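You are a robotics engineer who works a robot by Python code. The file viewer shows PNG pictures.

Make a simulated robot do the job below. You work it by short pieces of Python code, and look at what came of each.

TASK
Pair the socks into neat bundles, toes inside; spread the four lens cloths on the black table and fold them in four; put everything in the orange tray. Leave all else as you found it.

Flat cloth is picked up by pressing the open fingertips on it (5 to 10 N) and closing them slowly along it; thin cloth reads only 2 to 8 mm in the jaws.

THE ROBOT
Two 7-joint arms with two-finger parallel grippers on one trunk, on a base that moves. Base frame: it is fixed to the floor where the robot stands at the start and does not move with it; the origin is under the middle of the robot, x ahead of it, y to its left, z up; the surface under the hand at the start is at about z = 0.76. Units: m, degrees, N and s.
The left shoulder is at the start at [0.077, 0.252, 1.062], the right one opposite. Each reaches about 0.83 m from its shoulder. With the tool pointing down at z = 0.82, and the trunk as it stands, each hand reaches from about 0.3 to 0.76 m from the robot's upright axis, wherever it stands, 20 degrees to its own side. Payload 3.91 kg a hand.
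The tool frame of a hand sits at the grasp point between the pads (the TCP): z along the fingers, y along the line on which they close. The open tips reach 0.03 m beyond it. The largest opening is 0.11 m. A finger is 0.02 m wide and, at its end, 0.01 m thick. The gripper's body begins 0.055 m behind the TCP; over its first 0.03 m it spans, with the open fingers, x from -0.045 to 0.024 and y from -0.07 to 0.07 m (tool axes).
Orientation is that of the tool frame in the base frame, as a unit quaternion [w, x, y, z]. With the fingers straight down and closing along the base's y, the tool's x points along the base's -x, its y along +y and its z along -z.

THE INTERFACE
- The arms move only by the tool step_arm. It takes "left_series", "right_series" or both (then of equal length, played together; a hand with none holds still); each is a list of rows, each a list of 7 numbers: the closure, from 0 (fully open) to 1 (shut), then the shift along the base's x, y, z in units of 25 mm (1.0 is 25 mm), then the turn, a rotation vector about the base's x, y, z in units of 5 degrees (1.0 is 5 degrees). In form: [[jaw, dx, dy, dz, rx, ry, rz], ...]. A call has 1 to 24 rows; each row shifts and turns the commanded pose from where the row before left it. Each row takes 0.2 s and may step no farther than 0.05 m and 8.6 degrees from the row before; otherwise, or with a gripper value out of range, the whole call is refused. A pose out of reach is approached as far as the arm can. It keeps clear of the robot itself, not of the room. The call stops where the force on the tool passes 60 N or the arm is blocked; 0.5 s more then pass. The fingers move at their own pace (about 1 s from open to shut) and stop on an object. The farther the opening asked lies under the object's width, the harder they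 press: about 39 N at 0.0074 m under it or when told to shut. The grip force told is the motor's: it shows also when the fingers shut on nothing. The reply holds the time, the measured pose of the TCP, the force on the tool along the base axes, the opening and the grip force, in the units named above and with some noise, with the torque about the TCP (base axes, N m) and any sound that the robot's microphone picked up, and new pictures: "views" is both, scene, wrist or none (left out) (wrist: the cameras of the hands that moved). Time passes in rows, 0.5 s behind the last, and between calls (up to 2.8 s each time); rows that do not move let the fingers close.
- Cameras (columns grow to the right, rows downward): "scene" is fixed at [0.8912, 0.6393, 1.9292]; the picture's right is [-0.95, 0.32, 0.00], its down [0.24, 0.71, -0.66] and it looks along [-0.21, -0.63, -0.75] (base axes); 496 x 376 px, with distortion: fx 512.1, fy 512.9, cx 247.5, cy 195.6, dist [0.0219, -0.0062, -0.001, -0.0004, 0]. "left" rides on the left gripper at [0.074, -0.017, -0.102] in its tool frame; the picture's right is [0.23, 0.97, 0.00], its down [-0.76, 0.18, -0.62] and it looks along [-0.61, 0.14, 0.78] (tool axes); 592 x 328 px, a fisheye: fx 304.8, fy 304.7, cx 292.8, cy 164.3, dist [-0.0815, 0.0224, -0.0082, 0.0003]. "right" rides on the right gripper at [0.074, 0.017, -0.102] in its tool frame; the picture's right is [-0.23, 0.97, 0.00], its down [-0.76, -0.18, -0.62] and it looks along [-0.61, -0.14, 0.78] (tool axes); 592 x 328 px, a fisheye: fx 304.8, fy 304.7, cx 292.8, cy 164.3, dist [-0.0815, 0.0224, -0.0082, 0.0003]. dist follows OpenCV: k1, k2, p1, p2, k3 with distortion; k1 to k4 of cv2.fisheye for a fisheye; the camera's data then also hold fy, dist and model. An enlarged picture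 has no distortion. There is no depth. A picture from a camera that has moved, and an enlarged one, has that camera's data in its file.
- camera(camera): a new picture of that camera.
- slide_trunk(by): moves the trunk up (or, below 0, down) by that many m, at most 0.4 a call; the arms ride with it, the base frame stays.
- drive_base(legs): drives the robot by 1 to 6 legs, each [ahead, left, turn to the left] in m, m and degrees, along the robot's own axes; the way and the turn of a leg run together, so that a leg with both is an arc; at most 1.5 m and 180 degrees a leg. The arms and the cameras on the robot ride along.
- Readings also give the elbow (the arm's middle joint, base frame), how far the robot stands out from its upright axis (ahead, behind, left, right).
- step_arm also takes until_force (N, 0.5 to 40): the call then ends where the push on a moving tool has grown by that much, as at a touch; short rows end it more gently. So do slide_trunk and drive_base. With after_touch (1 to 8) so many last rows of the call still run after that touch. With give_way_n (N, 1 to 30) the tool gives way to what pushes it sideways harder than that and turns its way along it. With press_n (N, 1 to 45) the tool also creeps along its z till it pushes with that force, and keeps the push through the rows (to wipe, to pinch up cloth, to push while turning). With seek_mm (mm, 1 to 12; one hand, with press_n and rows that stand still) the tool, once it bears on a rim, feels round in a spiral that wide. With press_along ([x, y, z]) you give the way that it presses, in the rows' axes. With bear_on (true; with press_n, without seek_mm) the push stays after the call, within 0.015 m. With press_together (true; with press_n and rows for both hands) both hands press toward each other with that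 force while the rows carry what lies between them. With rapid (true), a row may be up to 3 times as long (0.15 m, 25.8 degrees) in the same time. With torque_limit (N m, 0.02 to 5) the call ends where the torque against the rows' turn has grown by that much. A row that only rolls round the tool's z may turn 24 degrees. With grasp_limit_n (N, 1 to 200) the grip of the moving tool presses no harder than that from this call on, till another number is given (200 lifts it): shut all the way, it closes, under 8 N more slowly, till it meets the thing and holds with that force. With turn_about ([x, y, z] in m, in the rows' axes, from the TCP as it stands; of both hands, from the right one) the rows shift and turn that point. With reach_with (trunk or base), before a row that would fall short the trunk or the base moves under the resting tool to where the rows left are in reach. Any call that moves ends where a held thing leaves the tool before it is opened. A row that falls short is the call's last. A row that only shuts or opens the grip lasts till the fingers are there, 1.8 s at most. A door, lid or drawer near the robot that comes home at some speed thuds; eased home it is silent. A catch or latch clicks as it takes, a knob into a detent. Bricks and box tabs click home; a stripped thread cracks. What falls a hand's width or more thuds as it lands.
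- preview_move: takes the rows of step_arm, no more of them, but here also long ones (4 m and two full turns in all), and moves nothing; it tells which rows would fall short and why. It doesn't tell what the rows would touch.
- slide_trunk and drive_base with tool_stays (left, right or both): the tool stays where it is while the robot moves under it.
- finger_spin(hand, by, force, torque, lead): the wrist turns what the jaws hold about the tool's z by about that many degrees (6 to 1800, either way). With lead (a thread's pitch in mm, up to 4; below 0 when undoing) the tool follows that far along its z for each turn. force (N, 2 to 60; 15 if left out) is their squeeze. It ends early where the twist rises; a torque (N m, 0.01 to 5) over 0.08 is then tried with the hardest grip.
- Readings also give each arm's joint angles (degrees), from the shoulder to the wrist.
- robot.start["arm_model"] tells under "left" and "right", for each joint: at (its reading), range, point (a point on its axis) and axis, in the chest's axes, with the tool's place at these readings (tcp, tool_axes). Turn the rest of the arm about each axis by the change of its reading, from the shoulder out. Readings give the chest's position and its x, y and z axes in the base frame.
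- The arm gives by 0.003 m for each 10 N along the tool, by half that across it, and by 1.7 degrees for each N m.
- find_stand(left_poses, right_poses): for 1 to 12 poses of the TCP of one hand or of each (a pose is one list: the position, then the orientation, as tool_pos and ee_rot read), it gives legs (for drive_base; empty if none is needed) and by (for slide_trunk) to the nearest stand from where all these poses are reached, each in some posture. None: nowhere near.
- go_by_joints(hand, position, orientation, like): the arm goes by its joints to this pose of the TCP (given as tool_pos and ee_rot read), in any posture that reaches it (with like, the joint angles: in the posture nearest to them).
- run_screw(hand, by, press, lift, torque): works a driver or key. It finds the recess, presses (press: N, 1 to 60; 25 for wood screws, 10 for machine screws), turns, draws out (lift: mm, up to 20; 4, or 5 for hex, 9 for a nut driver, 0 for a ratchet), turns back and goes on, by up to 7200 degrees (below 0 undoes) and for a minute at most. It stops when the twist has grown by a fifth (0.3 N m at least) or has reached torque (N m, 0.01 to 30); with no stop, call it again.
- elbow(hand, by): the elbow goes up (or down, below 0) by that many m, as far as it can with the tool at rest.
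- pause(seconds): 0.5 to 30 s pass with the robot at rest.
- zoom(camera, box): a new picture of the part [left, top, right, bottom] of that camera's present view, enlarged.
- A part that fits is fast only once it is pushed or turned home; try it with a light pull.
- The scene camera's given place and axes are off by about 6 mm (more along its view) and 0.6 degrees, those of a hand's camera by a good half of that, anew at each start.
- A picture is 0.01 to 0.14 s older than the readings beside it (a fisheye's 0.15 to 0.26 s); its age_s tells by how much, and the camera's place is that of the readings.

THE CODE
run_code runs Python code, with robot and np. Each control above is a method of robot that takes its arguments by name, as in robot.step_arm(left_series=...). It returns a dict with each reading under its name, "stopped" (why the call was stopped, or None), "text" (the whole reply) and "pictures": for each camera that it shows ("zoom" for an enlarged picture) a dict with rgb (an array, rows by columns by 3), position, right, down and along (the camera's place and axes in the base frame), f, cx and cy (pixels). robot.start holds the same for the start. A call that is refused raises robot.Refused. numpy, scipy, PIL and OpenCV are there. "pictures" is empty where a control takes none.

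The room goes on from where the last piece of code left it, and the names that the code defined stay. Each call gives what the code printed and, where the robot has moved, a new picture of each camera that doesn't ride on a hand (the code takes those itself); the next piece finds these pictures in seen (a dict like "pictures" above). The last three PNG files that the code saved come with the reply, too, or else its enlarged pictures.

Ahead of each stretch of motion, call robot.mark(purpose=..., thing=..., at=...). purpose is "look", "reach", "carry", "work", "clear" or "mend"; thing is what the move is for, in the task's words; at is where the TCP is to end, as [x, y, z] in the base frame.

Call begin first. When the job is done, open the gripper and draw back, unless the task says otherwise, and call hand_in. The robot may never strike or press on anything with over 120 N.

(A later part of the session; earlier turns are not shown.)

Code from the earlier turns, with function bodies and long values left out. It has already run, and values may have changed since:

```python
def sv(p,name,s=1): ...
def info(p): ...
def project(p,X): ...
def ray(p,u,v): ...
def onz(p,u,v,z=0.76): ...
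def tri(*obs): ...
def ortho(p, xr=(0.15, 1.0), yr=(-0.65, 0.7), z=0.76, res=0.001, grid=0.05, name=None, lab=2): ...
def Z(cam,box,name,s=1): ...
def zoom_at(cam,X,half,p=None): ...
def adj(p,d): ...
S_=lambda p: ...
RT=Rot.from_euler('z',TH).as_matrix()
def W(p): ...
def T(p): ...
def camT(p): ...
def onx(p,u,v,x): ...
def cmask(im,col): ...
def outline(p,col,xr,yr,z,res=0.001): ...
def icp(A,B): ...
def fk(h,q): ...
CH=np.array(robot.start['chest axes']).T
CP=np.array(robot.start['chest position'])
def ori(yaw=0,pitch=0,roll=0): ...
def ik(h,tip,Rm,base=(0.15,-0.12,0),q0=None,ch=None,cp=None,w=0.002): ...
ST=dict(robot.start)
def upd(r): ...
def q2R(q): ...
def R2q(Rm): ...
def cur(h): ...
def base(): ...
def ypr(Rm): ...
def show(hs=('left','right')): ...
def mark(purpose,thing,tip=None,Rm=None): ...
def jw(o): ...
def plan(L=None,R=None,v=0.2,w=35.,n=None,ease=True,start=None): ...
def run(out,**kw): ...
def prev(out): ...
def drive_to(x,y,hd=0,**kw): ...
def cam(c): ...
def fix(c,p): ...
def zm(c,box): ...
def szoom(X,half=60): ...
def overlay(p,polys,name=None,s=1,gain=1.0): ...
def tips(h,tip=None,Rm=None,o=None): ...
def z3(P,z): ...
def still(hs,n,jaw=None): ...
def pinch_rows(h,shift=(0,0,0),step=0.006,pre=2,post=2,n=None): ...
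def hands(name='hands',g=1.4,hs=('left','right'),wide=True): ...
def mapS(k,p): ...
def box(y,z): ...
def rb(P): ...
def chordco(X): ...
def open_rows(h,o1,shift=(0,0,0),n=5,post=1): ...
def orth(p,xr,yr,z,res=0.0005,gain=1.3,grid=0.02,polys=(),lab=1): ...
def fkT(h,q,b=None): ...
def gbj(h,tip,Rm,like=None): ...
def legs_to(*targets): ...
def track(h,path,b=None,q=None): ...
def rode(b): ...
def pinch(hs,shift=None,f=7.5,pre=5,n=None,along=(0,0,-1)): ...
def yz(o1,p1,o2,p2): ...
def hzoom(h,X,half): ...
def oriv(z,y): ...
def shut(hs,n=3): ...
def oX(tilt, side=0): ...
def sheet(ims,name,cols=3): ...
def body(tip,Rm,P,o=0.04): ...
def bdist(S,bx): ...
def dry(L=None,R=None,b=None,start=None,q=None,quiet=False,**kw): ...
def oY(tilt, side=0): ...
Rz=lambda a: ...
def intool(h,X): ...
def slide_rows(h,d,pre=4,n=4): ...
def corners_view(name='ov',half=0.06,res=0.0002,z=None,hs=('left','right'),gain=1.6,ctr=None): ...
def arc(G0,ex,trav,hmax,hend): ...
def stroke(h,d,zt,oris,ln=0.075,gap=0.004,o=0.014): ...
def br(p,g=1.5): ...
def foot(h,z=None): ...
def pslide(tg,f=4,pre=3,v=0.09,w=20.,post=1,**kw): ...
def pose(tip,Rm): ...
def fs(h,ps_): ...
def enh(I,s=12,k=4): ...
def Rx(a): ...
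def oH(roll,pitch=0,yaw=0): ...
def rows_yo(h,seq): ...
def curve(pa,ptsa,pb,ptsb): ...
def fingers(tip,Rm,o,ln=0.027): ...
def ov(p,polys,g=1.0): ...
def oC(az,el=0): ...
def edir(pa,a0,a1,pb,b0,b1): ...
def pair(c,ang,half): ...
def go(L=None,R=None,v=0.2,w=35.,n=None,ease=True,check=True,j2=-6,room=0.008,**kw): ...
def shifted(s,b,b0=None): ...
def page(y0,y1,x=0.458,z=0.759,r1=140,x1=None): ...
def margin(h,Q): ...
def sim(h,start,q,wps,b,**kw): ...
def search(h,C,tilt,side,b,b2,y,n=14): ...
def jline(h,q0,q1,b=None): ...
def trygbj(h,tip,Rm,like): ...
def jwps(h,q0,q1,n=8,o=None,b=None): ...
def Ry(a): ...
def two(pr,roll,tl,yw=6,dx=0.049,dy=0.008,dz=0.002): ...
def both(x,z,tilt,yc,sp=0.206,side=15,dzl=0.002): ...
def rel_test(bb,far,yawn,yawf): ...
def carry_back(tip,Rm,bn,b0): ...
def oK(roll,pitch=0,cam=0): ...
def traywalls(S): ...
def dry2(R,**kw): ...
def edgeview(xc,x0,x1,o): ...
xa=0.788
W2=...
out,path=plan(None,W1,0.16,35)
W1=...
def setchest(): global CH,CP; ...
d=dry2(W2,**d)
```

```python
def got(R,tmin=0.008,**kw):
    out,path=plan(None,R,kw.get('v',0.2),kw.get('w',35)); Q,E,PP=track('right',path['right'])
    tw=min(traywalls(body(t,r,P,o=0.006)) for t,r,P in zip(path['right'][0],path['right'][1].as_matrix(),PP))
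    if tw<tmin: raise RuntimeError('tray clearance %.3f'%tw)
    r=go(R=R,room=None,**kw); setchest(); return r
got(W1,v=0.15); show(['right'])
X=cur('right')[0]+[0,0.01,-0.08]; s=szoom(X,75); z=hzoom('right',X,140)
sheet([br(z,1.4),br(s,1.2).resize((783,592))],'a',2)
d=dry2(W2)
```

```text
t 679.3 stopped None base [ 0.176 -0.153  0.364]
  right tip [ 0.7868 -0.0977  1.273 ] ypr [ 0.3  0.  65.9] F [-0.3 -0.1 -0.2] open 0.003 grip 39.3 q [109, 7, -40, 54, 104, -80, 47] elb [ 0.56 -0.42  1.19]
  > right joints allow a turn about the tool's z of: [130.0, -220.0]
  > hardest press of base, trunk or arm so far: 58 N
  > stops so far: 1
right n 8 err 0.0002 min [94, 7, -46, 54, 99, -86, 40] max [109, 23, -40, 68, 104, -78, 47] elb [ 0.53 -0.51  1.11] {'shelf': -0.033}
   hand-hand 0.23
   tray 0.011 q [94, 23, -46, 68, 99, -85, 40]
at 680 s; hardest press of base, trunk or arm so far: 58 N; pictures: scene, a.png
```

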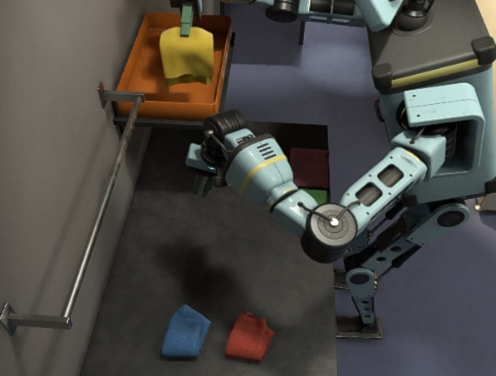

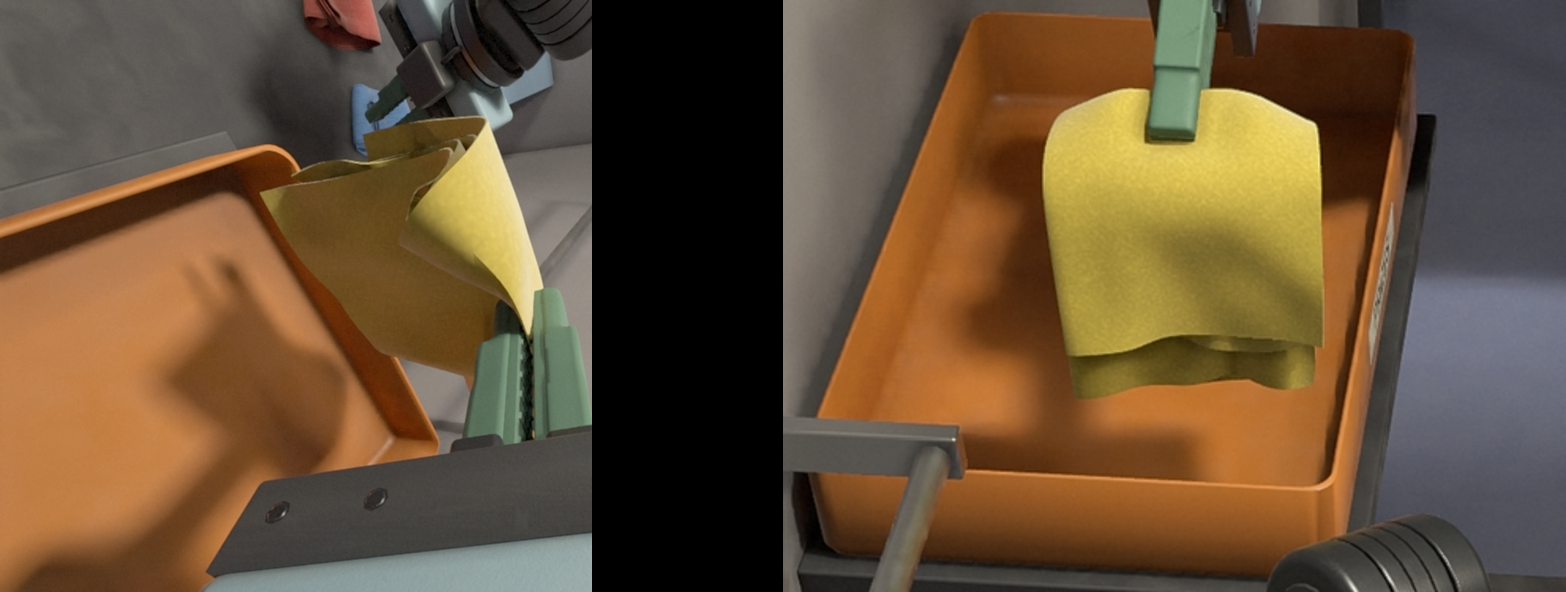

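```python
k=496/783
print('foot near',tri((z,260,192),(s,(1312-783)*k,385*k)))
print('top foot near',tri((z,367,134),(s,(1323-783)*k,346*k)))
tp,Rm=cur('right'); print('tip px',[(project(s,tp+Rm[:,1]*sg*0.0015)/k+[783,0]).round() for sg in(1,)],'real ~(1170,141)')
rim=np.array([(0.965,-0.046,1.121),(0.717,-0.046,1.121),(0.717,-0.3,1.121)]); fl=rim-[0,0,0.055]
ov(z,[(rim,(0,255,255)),(fl,(0,0,255))],1.4).resize((888,888)).save('a.png')
```

```text
foot near (array([ 0.7294, -0.0916,  1.1446]), [0.0029, 0.0029])
top foot near (array([ 0.7191, -0.0604,  1.1904]), [0.0037, 0.0037])
tip px [array([1164.,  130.])] real ~(1170,141)
at 680 s; hardest press of base, trunk or arm so far: 58 N; pictures: a.png
```

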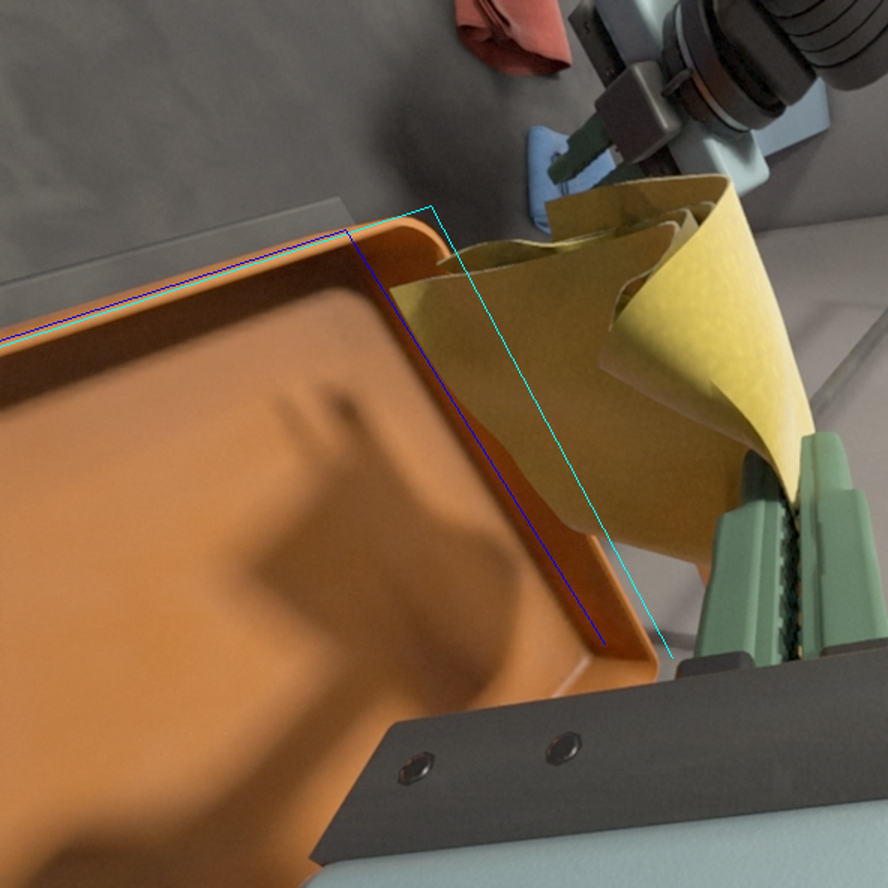

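```python
upd(robot.elbow(hand='right',by=0.05)); setchest(); show(['right'])
xa=0.797
W2=[((xa,-0.09,1.207),oK(65)),((xa,-0.127,1.182),oK(62)),((xa,-0.172,1.147),oK(57)),((xa,-0.207,1.118),oK(53)),((xa,-0.224,1.105),oK(51))]
d=dry2(W2,v=0.08)
got(W2,v=0.08); show(['right'])
X=np.array([xa,-0.19,1.08]); s=szoom(X,60); z=hzoom('right',X,140)
sheet([br(z,1.4),br(s,1.2).resize((783,592))],'a',2)
```

```text
t 681.4 stopped None base [ 0.176 -0.153  0.364]
  right tip [ 0.7874 -0.0983  1.2718] ypr [ 0.2  0.2 66.1] F [-0.2  0.   0. ] open 0.003 grip 39.0 q [118, 14, -66, 54, 129, -69, 41] elb [ 0.55 -0.46  1.24]
  > hardest press of base, trunk or arm so far: 58 N
  > stops so far: 1
right n 17 err 0.0002 min [109, 14, -73, 55, 123, -73, 33] max [118, 29, -66, 65, 129, -65, 41] elb [ 0.53 -0.54  1.18] {'shelf': -0.02}
   hand-hand 0.228
   tray 0.035 q [109, 29, -73, 65, 123, -73, 33]
t 685.4 stopped None base [ 0.176 -0.153  0.364]
  right tip [ 0.7972 -0.224   1.1058] ypr [-0.2 -0.  50.7] F [-0.2 -0.1 -0.2] open 0.003 grip 39.3 q [110, 29, -75, 65, 124, -73, 33] elb [ 0.53 -0.54  1.19]
  > right joints allow a turn about the tool's z of: [150.0, -210.0]
  > hardest press of base, trunk or arm so far: 58 N
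  > stops so far: 1
at 685 s; hardest press of base, trunk or arm so far: 58 N; pictures: scene, a.png
```

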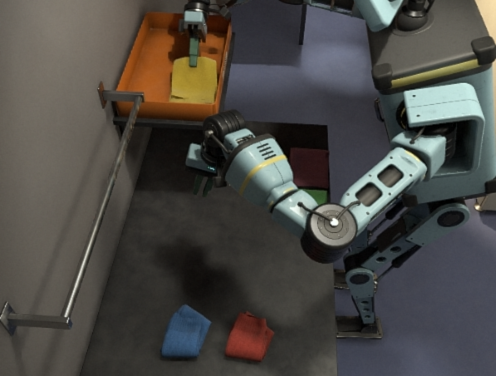

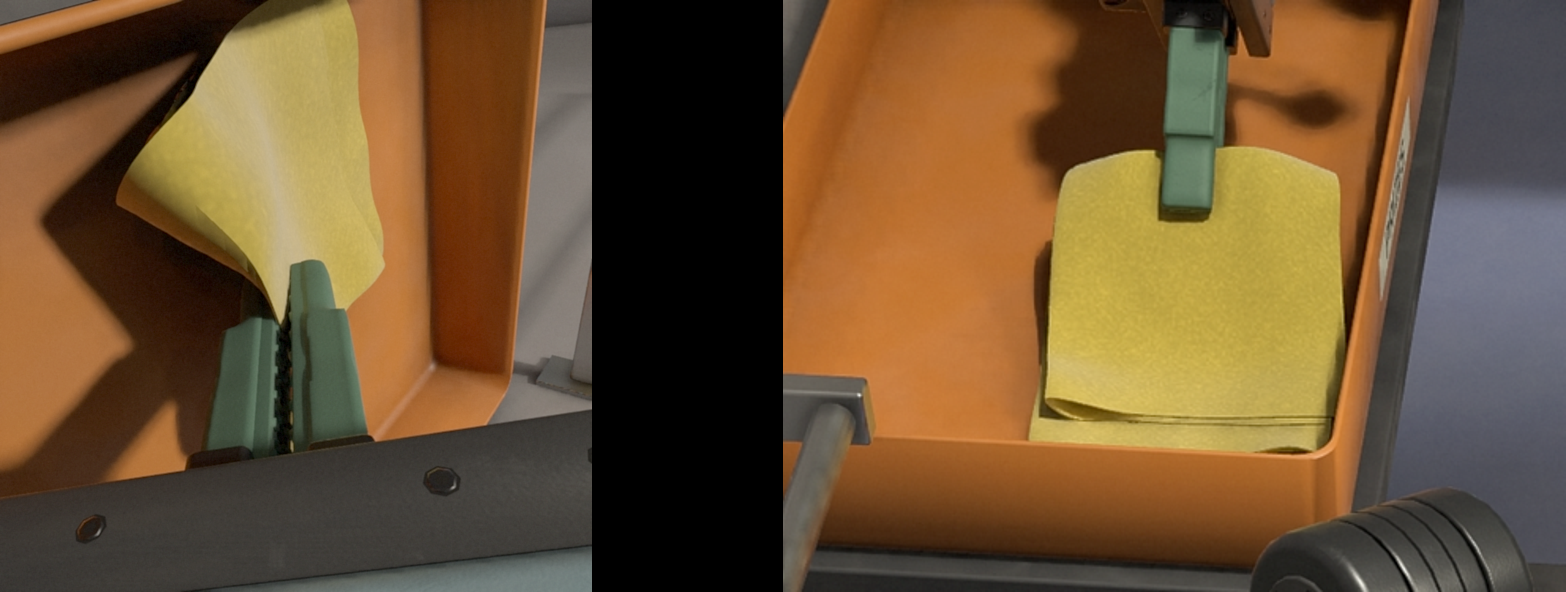

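```python
got([((xa,-0.224,1.084),oK(52))],v=0.04,until_force=3); show(['right'])
s=szoom(X,60); z=hzoom('right',X,140)
sheet([br(z,1.4),br(s,1.2).resize((783,592))],'a',2)
```

```text
t 687.0 stopped None base [ 0.176 -0.153  0.364]
  right tip [ 0.7968 -0.2233  1.0839] ypr [ 0.1 -0.2 52.2] F [-0.1 -0.1  0.1] open 0.003 grip 39.4 q [107, 30, -74, 65, 125, -71, 30] elb [ 0.53 -0.54  1.17]
  > right joints allow a turn about the tool's z of: [160.0, -200.0]
  > hardest press of base, trunk or arm so far: 58 N
  > stops so far: 1
at 687 s; hardest press of base, trunk or arm so far: 58 N; pictures: scene, a.png
```

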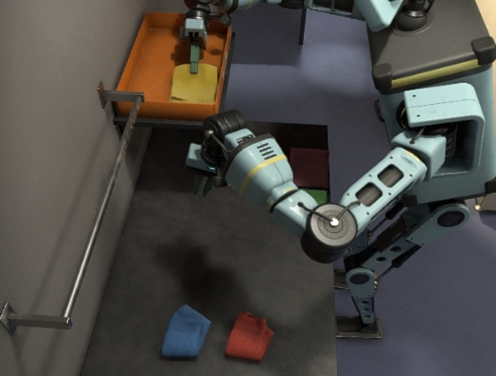

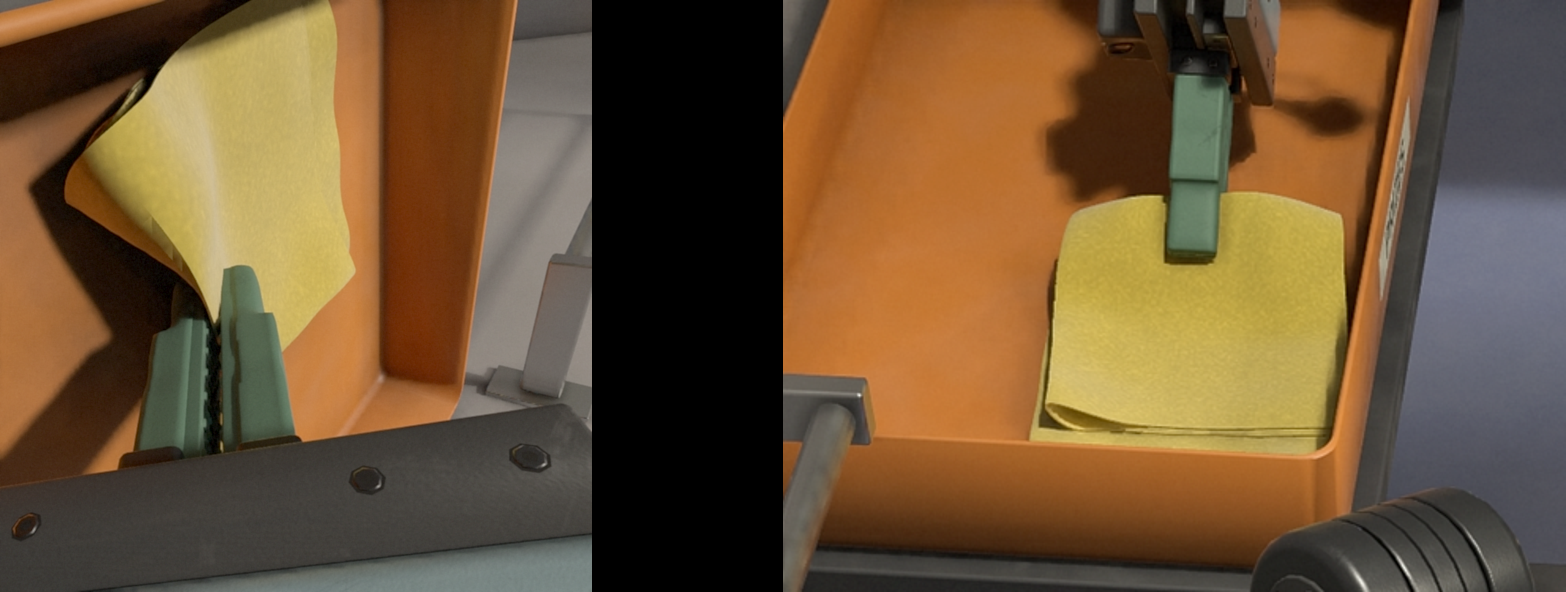

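```python
tp=cur('right')[0].copy()
Wr=[(tp+[0,-0.012,0.005],oK(52),0.012),(tp+[0,-0.038,0.016],oK(50),0.012),((0.775,-0.285,1.17),oK(46),0.012),((0.68,-0.28,1.185),oK(42),0.008),((0.59,-0.26,1.10),oK(38),0.003),((0.59,-0.225,0.90),oK(35),0.003),((0.628,-0.208,0.80),oK(35),0.003),((0.628,-0.208,0.776),oK(35),0.003)]
d=dry2(Wr,v=0.2)
d=dry2([((0.628,-0.385,0.77),oK(35))],**d)
d=dry2([((0.628,-0.40,0.80),oK(50),0.02),((0.628,-0.45,0.785),oK(78),0.045),((0.628,-0.445,0.765),oK(90),0.045),((0.628,-0.423,0.765),oK(90),0.045)],**d)
```

```text
right n 20 err 0.0001 min [87, 30, -97, 64, 88, -82, 30] max [120, 55, -74, 122, 125, -41, 66] elb [ 0.48 -0.58  1.07] {'shelf': -0.035}
   hand-hand 0.328
   tray 0.012 q [87, 38, -97, 98, 89, -41, 53]
right n 7 err 0.0 min [83, 38, -97, 95, 89, -46, 20] max [87, 58, -92, 99, 108, -41, 53] elb [ 0.4  -0.67  1.09] {'shelf': 0.054}
   hand-hand 0.353
   tray 0.054 q [83, 58, -92, 95, 108, -46, 20]
right n 11 err 0.0001 min [58, 37, -92, 29, 108, -99, -41] max [83, 62, -66, 95, 161, -46, 20] elb [ 0.4  -0.59  0.97] {}
   hand-hand 0.394
   tray 0.066 q [58, 38, -66, 35, 161, -95, -40]
at 687 s; hardest press of base, trunk or arm so far: 58 N; pictures: none, as the robot has not moved
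```

```python
mark('clear','yellow lens cloth',Wr[2][0],Wr[2][1])
run({'right':rows_yo('right',[(tp+[0,0,0.002],0.012)]*3)})
got(Wr[:3],v=0.12)
mark('reach','grey lens cloth',(0.628,-0.208,0.77),oK(35))
got(Wr[3:-1],v=0.25); show(['right'])
s=szoom(np.array([0.84,-0.2,1.07]),70); pr=cam('right')
sheet([orth(s,(0.70,0.98),(-0.47,-0.03),1.07,res=0.0005),orth(pr,(0.54,0.74),(-0.32,-0.06),0.765,res=0.0004,polys=foot('right'),gain=1.8)],'a',2)
```

```text
t 693.2 stopped None base [ 0.176 -0.153  0.364]
  right tip [ 0.6271 -0.2076  0.8002] ypr [-0.1 -0.5 35.2] F [ 0.  -0.3  0.2] open 0.0024 grip 0.0 q [89, 39, -97, 100, 90, -43, 54] elb [ 0.48 -0.59  1.08]
  > right joints allow a turn about the tool's z of: [110.0, -220.0]
  > hardest press of base, trunk or arm so far: 58 N
  > stops so far: 1
at 693 s; hardest press of base, trunk or arm so far: 58 N; pictures: scene, a.png
```

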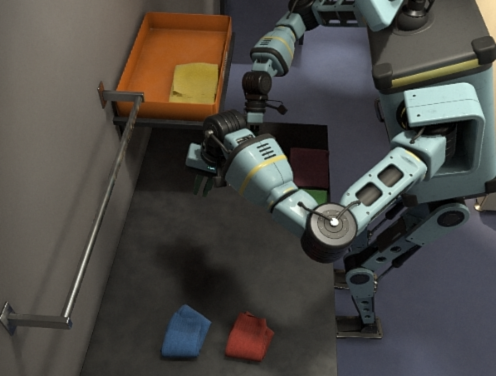

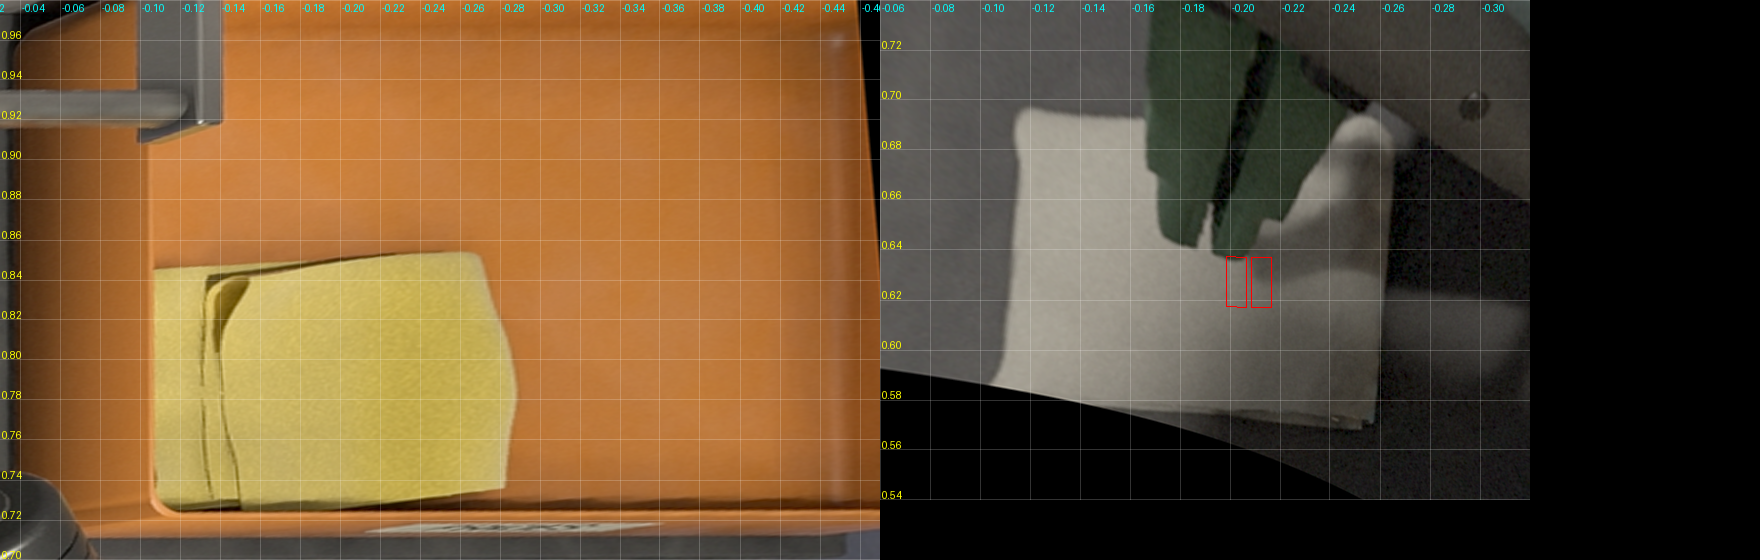

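```python
go(R=[((0.632,-0.208,0.773),oK(35))],v=0.06)
tp=cur('right')[0].copy()
run({'right':rows_yo('right',[(tp-[0,0,0.002*i],0.003) for i in range(1,7)])},until_force=2.5); show(['right'])
mark('carry','grey lens cloth',(0.63,-0.384,0.768),oK(35))
pslide({'right':[((0.63,-0.384),None)]},f=3.5,v=0.1,pre=2); show(['right'])
pr=cam('right'); s=szoom(np.array([0.63,-0.36,0.77]),50)
sheet([br(pr,1.8),orth(pr,(0.54,0.74),(-0.48,-0.24),0.765,res=0.0004,polys=foot('right'),gain=1.8),br(s,1.4)],'a',3)
```

```text
STOPPED: stopped in row 4 (right hand): the force on the tool changed by as much as was asked; the commanded pose now lies on the row's line, as far along as the tool got
t 696.0 stopped stopped in row 4 (right hand): the force on the tool changed by as much as was asked; the commanded pose now lies on the row's line, as far along as the tool got base [ 0.176 -0.153  0.364]
  right tip [ 0.6328 -0.2084  0.7679] ypr [-0.   0.4 34.8] F [ 0.2 -0.8  0.9] open 0.0024 grip 0.0 q [86, 37, -97, 96, 88, -41, 51] elb [ 0.48 -0.58  1.06]
  > right joints allow a turn about the tool's z of: [120.0, -220.0]
  > hardest press of base, trunk or arm so far: 58 N
  > stops so far: 1
  > stopped in row 4 (right hand): the force on the tool changed by as much as was asked; the commanded pose now lies on the row's line, as far along as the tool got
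t 699.0 stopped None base [ 0.176 -0.153  0.364]
  right tip [ 0.6295 -0.3838  0.7685] ypr [ 0.1  0.4 34.9] F [0.6 0.7 3. ] open 0.0022 grip 0.0 q [80, 58, -89, 94, 106, -48, 20] elb [ 0.4  -0.67  1.08]
  > right joints allow a turn about the tool's z of: [180.0, -190.0]
  > hardest press of base, trunk or arm so far: 58 N
  > stops so far: 1
at 699 s; hardest press of base, trunk or arm so far: 58 N; pictures: scene, a.png
```

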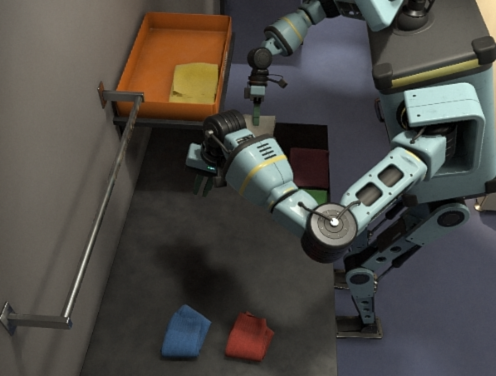

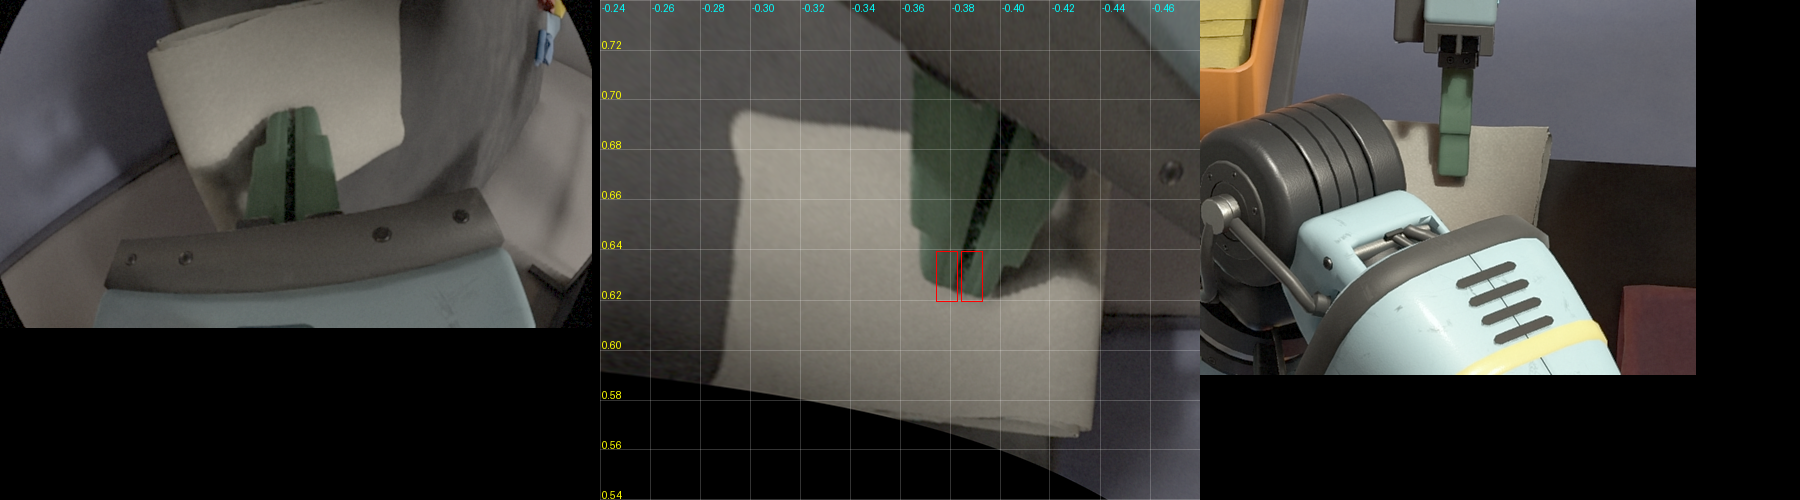

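```python
def to_clamp(xc,name,roll=88):
    tp=cur('right')[0].copy()
    mark('reach',name,(xc,-0.4235,0.762),oK(roll))
    Wc=[(tp+[0,-0.004,0.024],oK(40),0.003),((xc,-0.44,0.805),oK(62),0.012),((xc,-0.462,0.785),oK(80),0.04),((xc,-0.458,0.762),oK(roll),0.05),((xc,-0.4245,0.762),oK(roll),0.05)]
    go(R=Wc,v=0.1,w=45); setchest(); show(['right'])
to_clamp(0.629,'grey lens cloth')
z,I=edgeview(0.629,0.569,0.69,0.05); s=szoom(np.array([0.63,-0.40,0.77]),45); sheet([I,br(s,1.5).resize((783,592))],'a',2)
```

```text
t 701.9 stopped None base [ 0.176 -0.153  0.364]
  right tip [ 0.6287 -0.4249  0.7608] ypr [ 0.1 -0.  87.8] F [ 0.2 -0.4  0.3] open 0.0502 grip 0.1 q [52, 36, -45, 36, 143, -97, -35] elb [ 0.39 -0.58  0.95]
  > right joints allow a turn about the tool's z of: [210.0, -140.0]
  > hardest press of base, trunk or arm so far: 58 N
  > stops so far: 1
at 702 s; hardest press of base, trunk or arm so far: 58 N; pictures: scene, a.png
```

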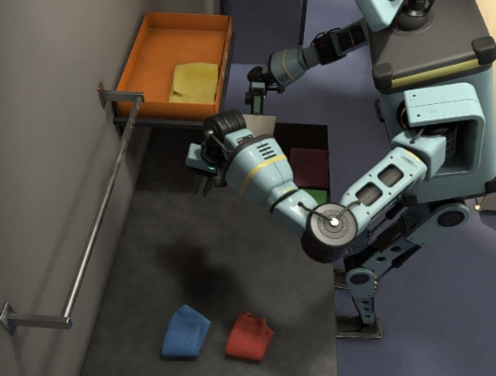

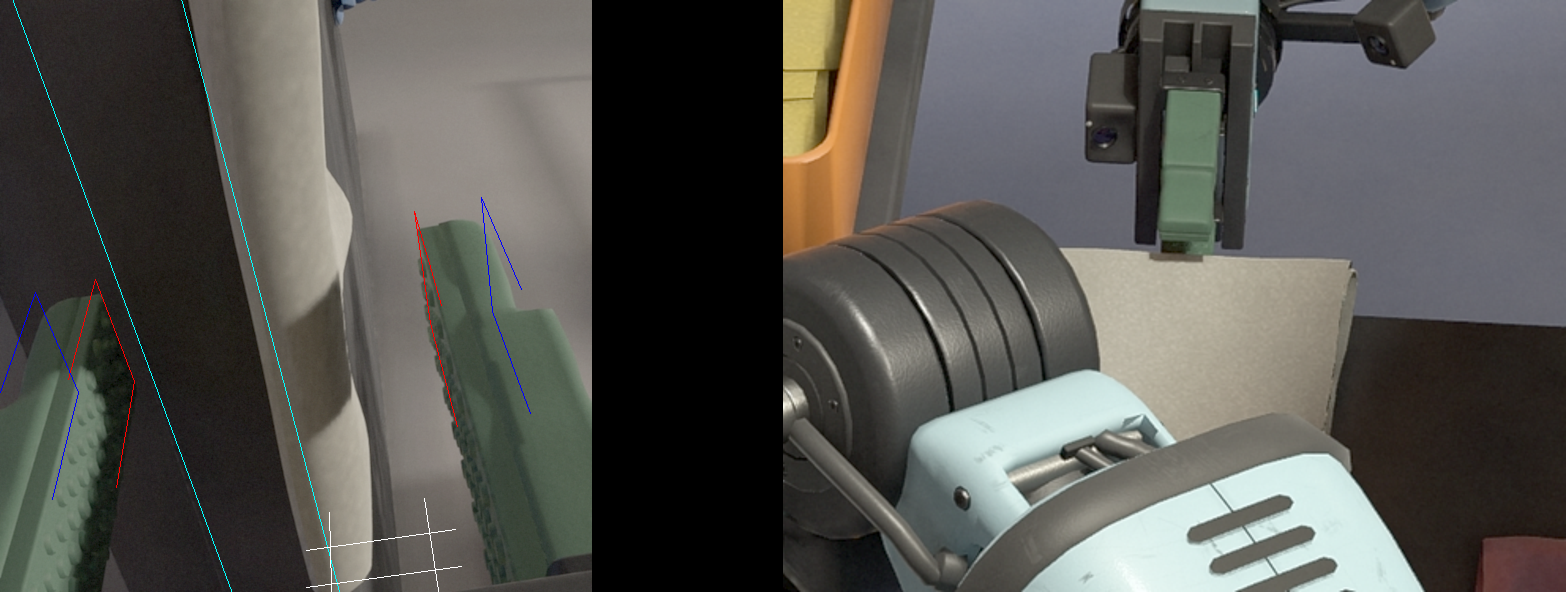

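```python
def clamp_lift(xc,name,tgt,need=0.0028):
    tp=np.array([xc,-0.4228,0.7615])
    run({'right':rows_yo('right',[(tp,0.036),(tp,0.02),(tp,0),(tp,0),(tp,0),(tp,0)])}); show(['right'])
    mark('carry',name,tgt,oK(35)); return ST['right_opening']>need
if clamp_lift(0.629,'grey lens cloth',(0.795,-0.412,1.088)):
    W1=[((0.624,-0.42,0.81),oK(84)),((0.60,-0.385,0.92),oK(72)),((0.585,-0.36,1.10),oK(62)),((0.615,-0.33,1.26),oK(58)),((0.70,-0.29,1.285),oK(56)),((0.795,-0.275,1.275),oK(55))]
    d=dry2(W1,v=0.17); got(W1,v=0.17); show(['right'])
X=cur('right')[0]+[0,0.02,-0.10]; s=szoom(X,75); pr=cam('right'); z=hzoom('right',np.array([0.79,-0.19,1.07]),110)
sheet([br(z,1.4),br(s,1.2).resize((783,592)),orth(pr,(0.70,0.90),(-0.32,-0.04),1.07,res=0.0004,gain=1.3)],'a',3)
```

```text
t 703.5 stopped None base [ 0.176 -0.153  0.364]
  right tip [ 0.6297 -0.4225  0.7611] ypr [ 0.1 -0.1 87.9] F [ 0.  -0.3  1.1] open 0.0032 grip 38.7 q [52, 35, -45, 36, 143, -96, -35] elb [ 0.39 -0.58  0.95]
  > right joints allow a turn about the tool's z of: [210.0, -140.0]
  > hardest press of base, trunk or arm so far: 58 N
  > stops so far: 1
right n 23 err 0.0001 min [44, 23, -51, 36, 115, -96, -35] max [118, 73, -37, 116, 144, -61, 60] elb [ 0.54 -0.51  1.24] {}
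   hand-hand 0.394
   tray 0.06 q [118, 23, -51, 48, 115, -96, 38]
t 708.7 stopped None base [ 0.176 -0.153  0.364]
  right tip [ 0.7945 -0.2754  1.2745] ypr [ 0.  -0.  55.1] F [ 0.1 -0.3 -0.2] open 0.003 grip 38.4 q [118, 23, -51, 48, 115, -96, 38] elb [ 0.54 -0.51  1.24]
  > right joints allow a turn about the tool's z of: [140.0, -210.0]
  > hardest press of base, trunk or arm so far: 58 N
  > stops so far: 1
at 710 s; hardest press of base, trunk or arm so far: 58 N; pictures: scene, a.png
```

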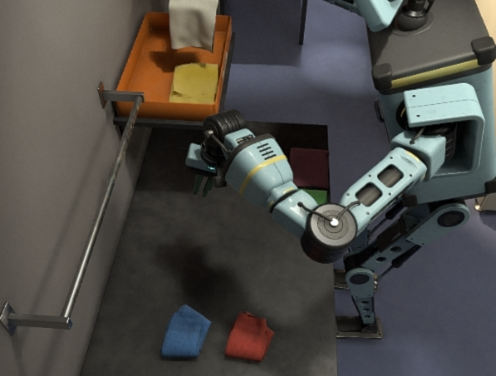

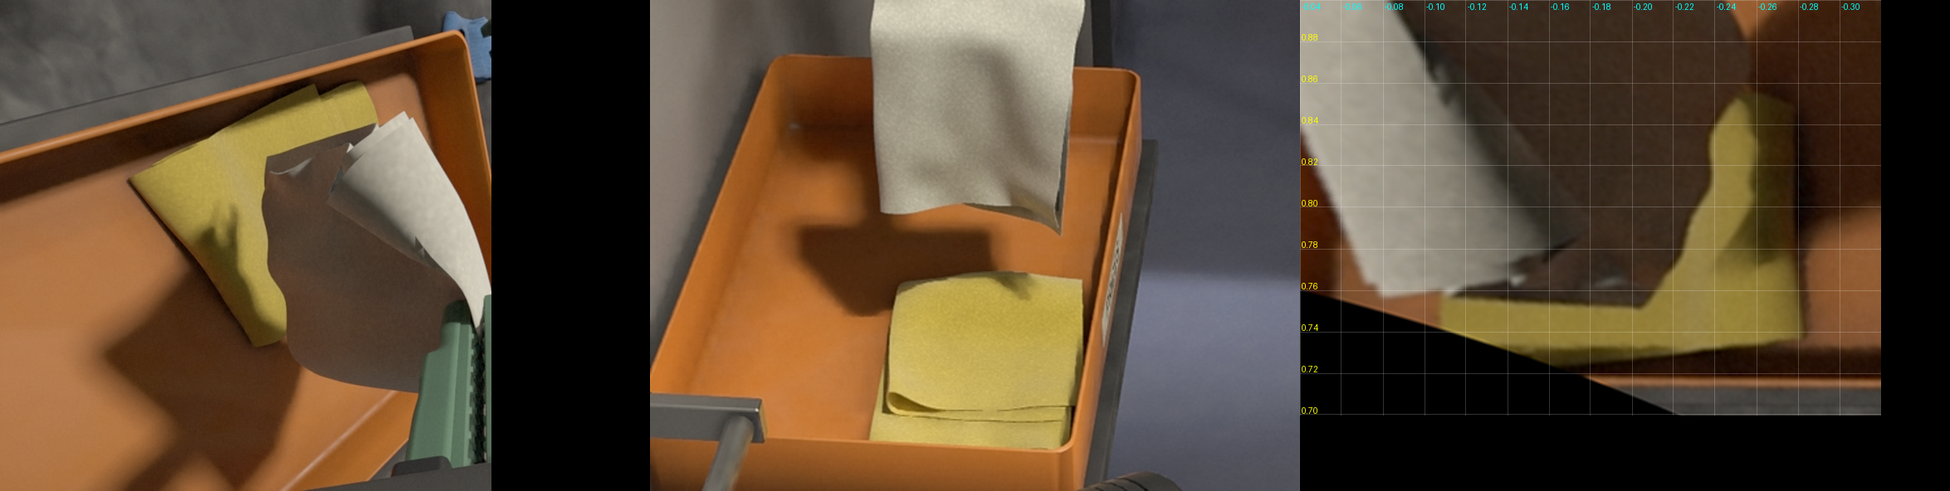

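```python
xb=0.794
W2=[((xb,-0.288,1.21),oK(53)),((xb,-0.322,1.186),oK(50)),((xb,-0.362,1.152),oK(43)),((xb,-0.396,1.12),oK(35)),((xb,-0.414,1.098),oK(30)),((xb,-0.414,1.087),oK(29))]
d=dry2(W2,v=0.08)
for tp_,Rm_ in W2:
    S=body(np.array(tp_),Rm_,np.zeros((7,3))+[0,0,3],o=0.004)[15:]; print(round(traywalls(S),3),end=' ')
z=hzoom('right',np.array([0.8,-0.44,1.10]),100); rim=np.array([(0.717,-0.2,1.121),(0.717,-0.461,1.121),(0.965,-0.461,1.121)])
ov(z,[(rim,(0,255,255))],1.4).save('a.png')
```

```text
right n 18 err 0.0002 min [108, 23, -61, 48, 101, -101, 25] max [118, 37, -51, 59, 115, -93, 38] elb [ 0.51 -0.58  1.18] {'shelf': -0.014}
   hand-hand 0.394
   tray -0.008 q [108, 37, -61, 59, 101, -100, 25]
0.093 0.065 0.043 0.025 0.002 -0.007
at 710 s; hardest press of base, trunk or arm so far: 58 N; pictures: a.png
```

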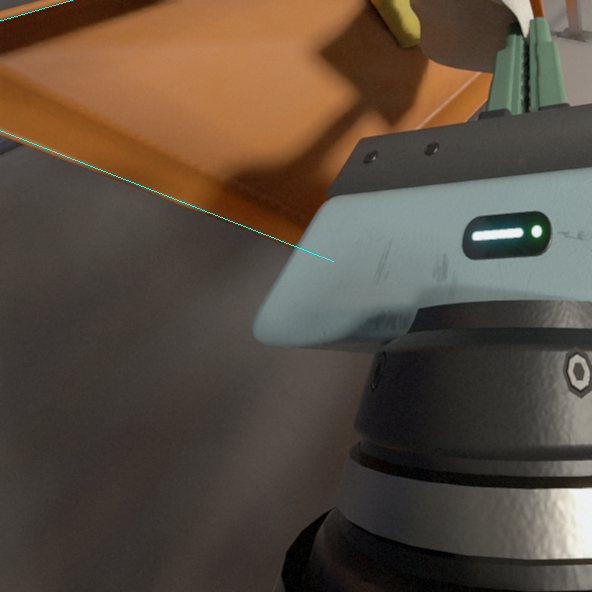

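```python
W2=[((xb,-0.286,1.21),oK(53)),((xb,-0.32,1.186),oK(50)),((xb,-0.36,1.152),oK(42)),((xb,-0.393,1.122),oK(32)),((xb,-0.41,1.103),oK(25))]
got(W2,v=0.08,tmin=0.0); show(['right'])
X=np.array([xb,-0.37,1.08]); s=szoom(X,55); z=hzoom('right',X,140)
sheet([br(z,1.4),br(s,1.2).resize((783,592))],'a',2)
```

```text
t 713.6 stopped None base [ 0.176 -0.153  0.364]
  right tip [ 0.7947 -0.4101  1.1027] ypr [-0.1  0.1 24.7] F [ 0.4 -0.2 -0.1] open 0.003 grip 39.3 q [110, 36, -62, 59, 98, -102, 27] elb [ 0.51 -0.57  1.19]
  > right joints allow a turn about the tool's z of: [140.0, -200.0]
  > hardest press of base, trunk or arm so far: 58 N
  > stops so far: 1
at 714 s; hardest press of base, trunk or arm so far: 58 N; pictures: scene, a.png
```

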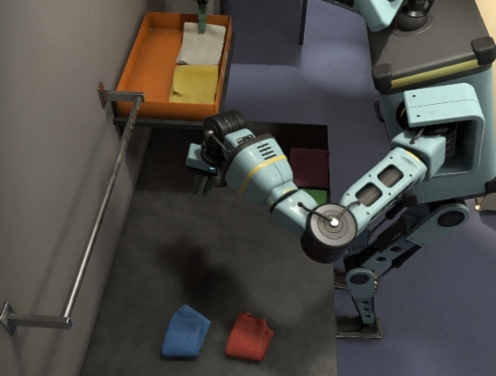

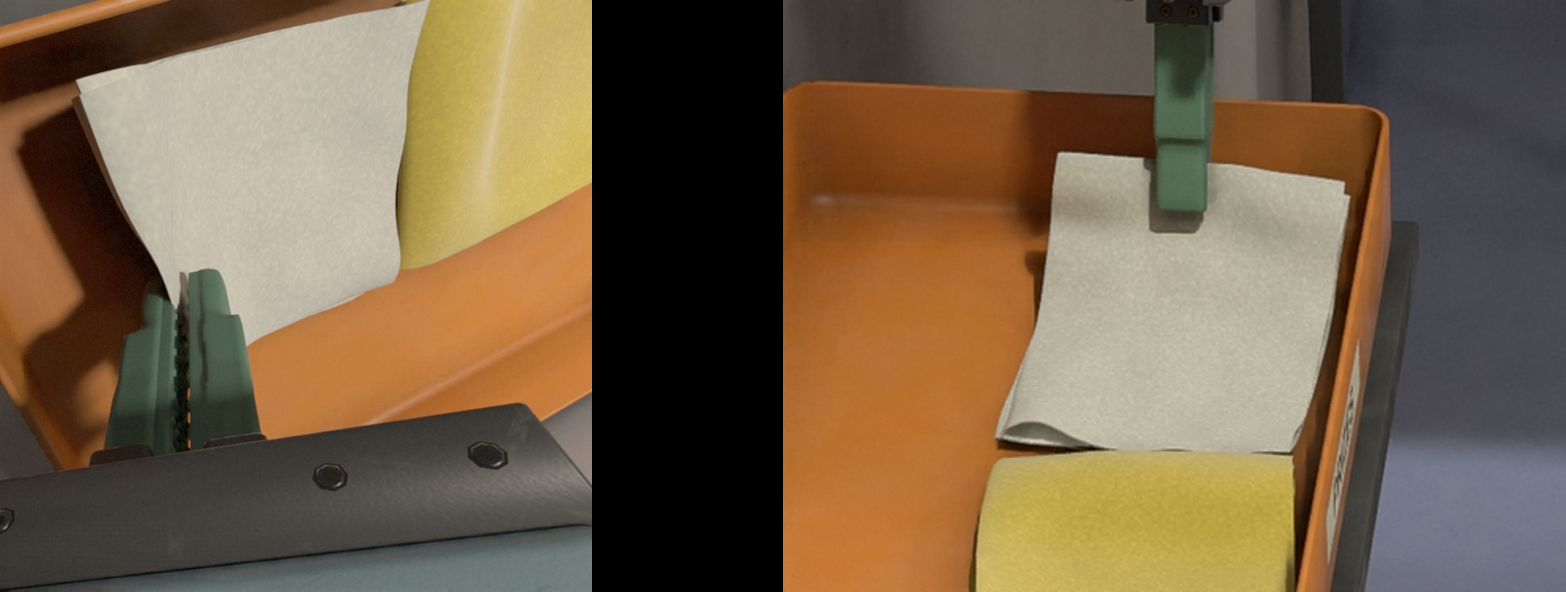

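```python
got([((xb,-0.414,1.086),oK(24))],v=0.04,tmin=-0.02,until_force=3); show(['right'])
tp=cur('right')[0].copy()
mark('clear','grey lens cloth',(xb,-0.41,1.16),oK(15))
run({'right':rows_yo('right',[(tp+[0,0,0.001],0.012)]*3)})
got([(tp+[0,-0.006,0.012],oK(23),0.012),(tp+[0,-0.013,0.034],oK(20),0.012),((xb,-0.40,1.145),oK(15),0.012),((0.79,-0.31,1.15),oK(8),0.012)],v=0.08,tmin=-0.02); show(['right'])
s=szoom(np.array([0.82,-0.25,1.07]),70); pr=cam('right')
sheet([br(s,1.2).resize((783,592)),orth(pr,(0.70,0.90),(-0.47,-0.04),1.07,res=0.0004,gain=1.3)],'a',2)
```

```text
t 715.1 stopped None base [ 0.176 -0.153  0.364]
  right tip [ 0.7939 -0.4134  1.0863] ypr [ 0.   0.2 24.3] F [0.1 0.1 0.2] open 0.003 grip 38.6 q [109, 37, -64, 60, 98, -100, 27] elb [ 0.51 -0.58  1.19]
  > right joints allow a turn about the tool's z of: [140.0, -190.0]
  > hardest press of base, trunk or arm so far: 58 N
  > stops so far: 1
t 719.2 stopped None base [ 0.176 -0.153  0.364]
  right tip [ 0.7889 -0.31    1.1502] ypr [-0.  -0.   8.1] F [-0.2 -0.4 -0.5] open 0.0119 grip 0.1 q [120, 19, -70, 55, 91, -109, 39] elb [ 0.54 -0.49  1.25]
  > right joints allow a turn about the tool's z of: [130.0, -210.0]
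  > hardest press of base, trunk or arm so far: 58 N
  > stops so far: 1
at 719 s; hardest press of base, trunk or arm so far: 58 N; pictures: scene, a.png
```

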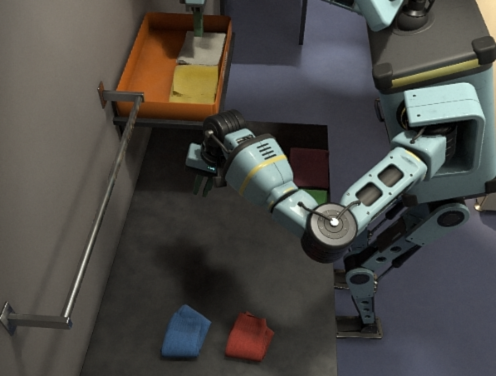

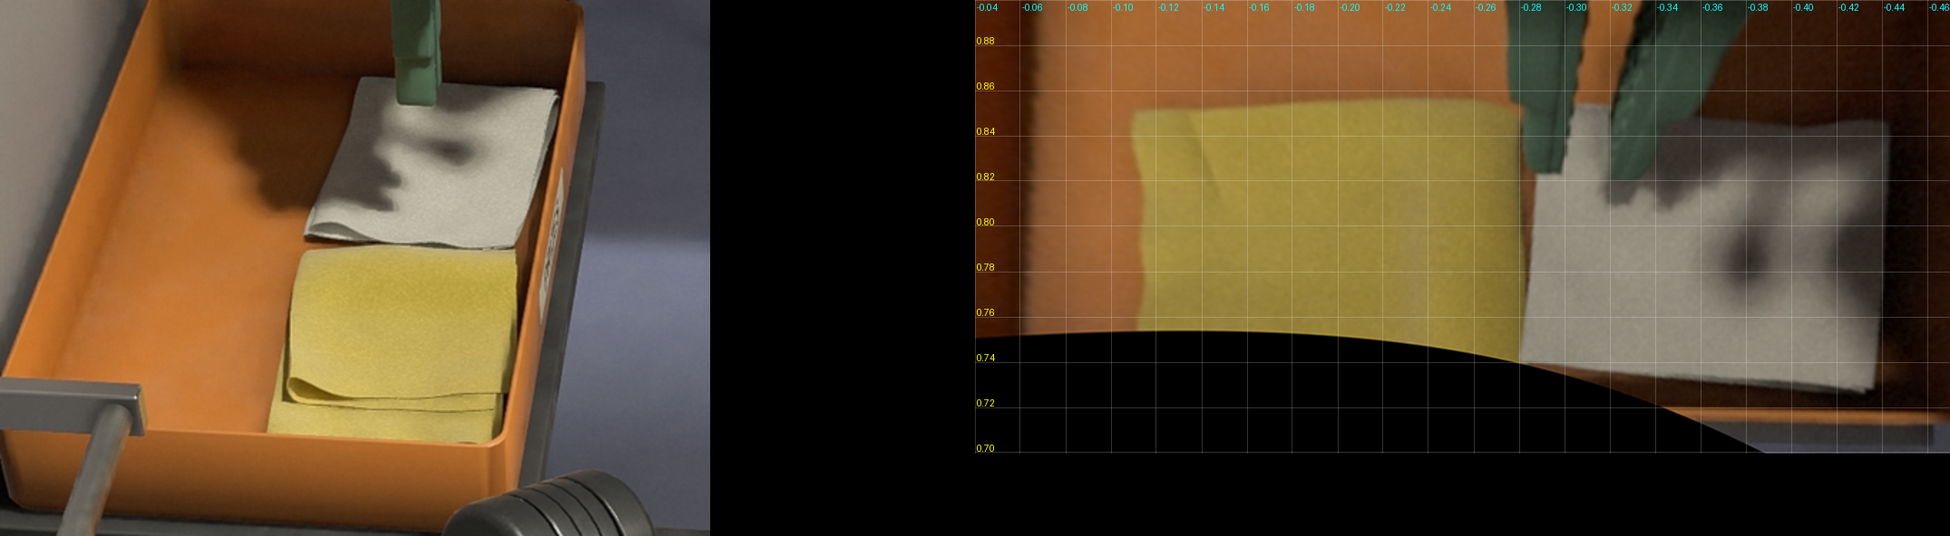

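```python
mark('mend','yellow lens cloth',(0.79,-0.128,1.073),oK(20))
Wm=[((0.79,-0.2,1.125),oK(16),0.003),((0.79,-0.166,1.085),oK(20),0.003)]
d=dry2(Wm); d=dry2([((0.79,-0.126,1.072),oK(20))],**d)
d=dry2([((0.79,-0.15,1.11),oK(14)),((0.79,-0.24,1.11),oK(6)),((0.79,-0.24,1.068),oK(5))],**d)
d=dry2([((0.79,-0.16,1.135),oK(25)),((0.79,-0.105,1.155),oK(35))],**d)
got(Wm,v=0.12,tmin=-0.02)
tp=cur('right')[0].copy()
run({'right':rows_yo('right',[(tp-[0,0,0.0025*i],0.003) for i in range(1,9)])},until_force=2); show(['right'])
```

```text
right n 7 err 0.0002 min [112, 9, -70, 53, 91, -109, 39] max [120, 19, -68, 55, 92, -94, 47] elb [ 0.56 -0.43  1.2 ] {'shelf': -0.013}
   hand-hand 0.238
   tray 0.048 q [112, 9, -68, 55, 91, -94, 47]
right n 4 err 0.0002 min [112, 3, -69, 50, 90, -94, 47] max [112, 9, -68, 55, 91, -92, 47] elb [ 0.56 -0.39  1.2 ] {'shelf': -0.014}
   hand-hand 0.198
   tray 0.035 q [112, 3, -69, 50, 90, -92, 47]
right n 7 err 0.0001 min [112, 2, -74, 46, 87, -105, 44] max [118, 13, -69, 57, 90, -92, 47] elb [ 0.56 -0.45  1.21] {'shelf': -0.014}
   hand-hand 0.198
   tray 0.035 q [114, 13, -74, 57, 87, -102, 45]
right n 7 err 0.0001 min [114, 4, -74, 49, 87, -102, 45] max [115, 13, -61, 57, 97, -89, 47] elb [ 0.56 -0.4   1.22] {'shelf': -0.014}
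   hand-hand 0.211
   tray 0.037 q [114, 4, -61, 49, 97, -89, 47]
STOPPED: stopped in row 8 (right hand): the force on the tool changed by as much as was asked; the commanded pose now lies on the row's line, as far along as the tool got
t 723.6 stopped stopped in row 8 (right hand): the force on the tool changed by as much as was asked; the commanded pose now lies on the row's line, as far along as the tool got base [ 0.176 -0.153  0.364]
  right tip [ 0.7904 -0.1658  1.0693] ypr [-0.2 -0.5 19.7] F [ 0.3 -0.1  1.1] open 0.0019 grip 0.1 q [111, 9, -68, 55, 91, -94, 47] elb [ 0.56 -0.43  1.19]
  > right joints allow a turn about the tool's z of: [120.0, -210.0]
  > hardest press of base, trunk or arm so far: 58 N
  > stops so far: 1
  > stopped in row 8 (right hand): the force on the tool changed by as much as was asked; the commanded pose now lies on the row's line, as far along as the tool got
at 724 s; hardest press of base, trunk or arm so far: 58 N; pictures: scene
```

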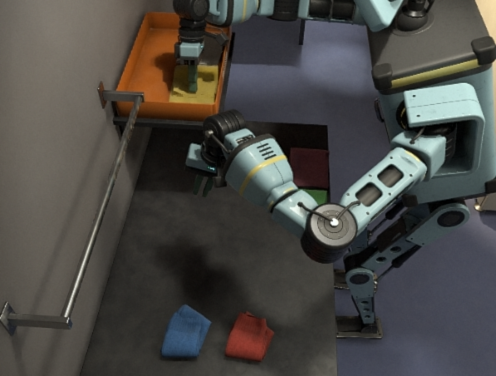

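```python
pslide({'right':[((0.79,-0.132),None)]},f=2,v=0.04,pre=2); show(['right'])
s=szoom(np.array([0.80,-0.18,1.07]),50); pr=cam('right')
sheet([br(s,1.2).resize((783,592)),orth(pr,(0.70,0.90),(-0.32,-0.03),1.067,res=0.00034,gain=1.3)],'a',2)
```

```text
t 725.8 stopped None base [ 0.176 -0.153  0.364]
  right tip [ 0.7895 -0.1326  1.0688] ypr [-0.2 -0.6 19.6] F [ 0.2 -1.1  2. ] open 0.0019 grip 0.1 q [111, 4, -68, 50, 90, -93, 48] elb [ 0.56 -0.39  1.2 ]
  > right joints allow a turn about the tool's z of: [120.0, -220.0]
  > hardest press of base, trunk or arm so far: 58 N
  > stops so far: 1
at 726 s; hardest press of base, trunk or arm so far: 58 N; pictures: scene, a.png
```

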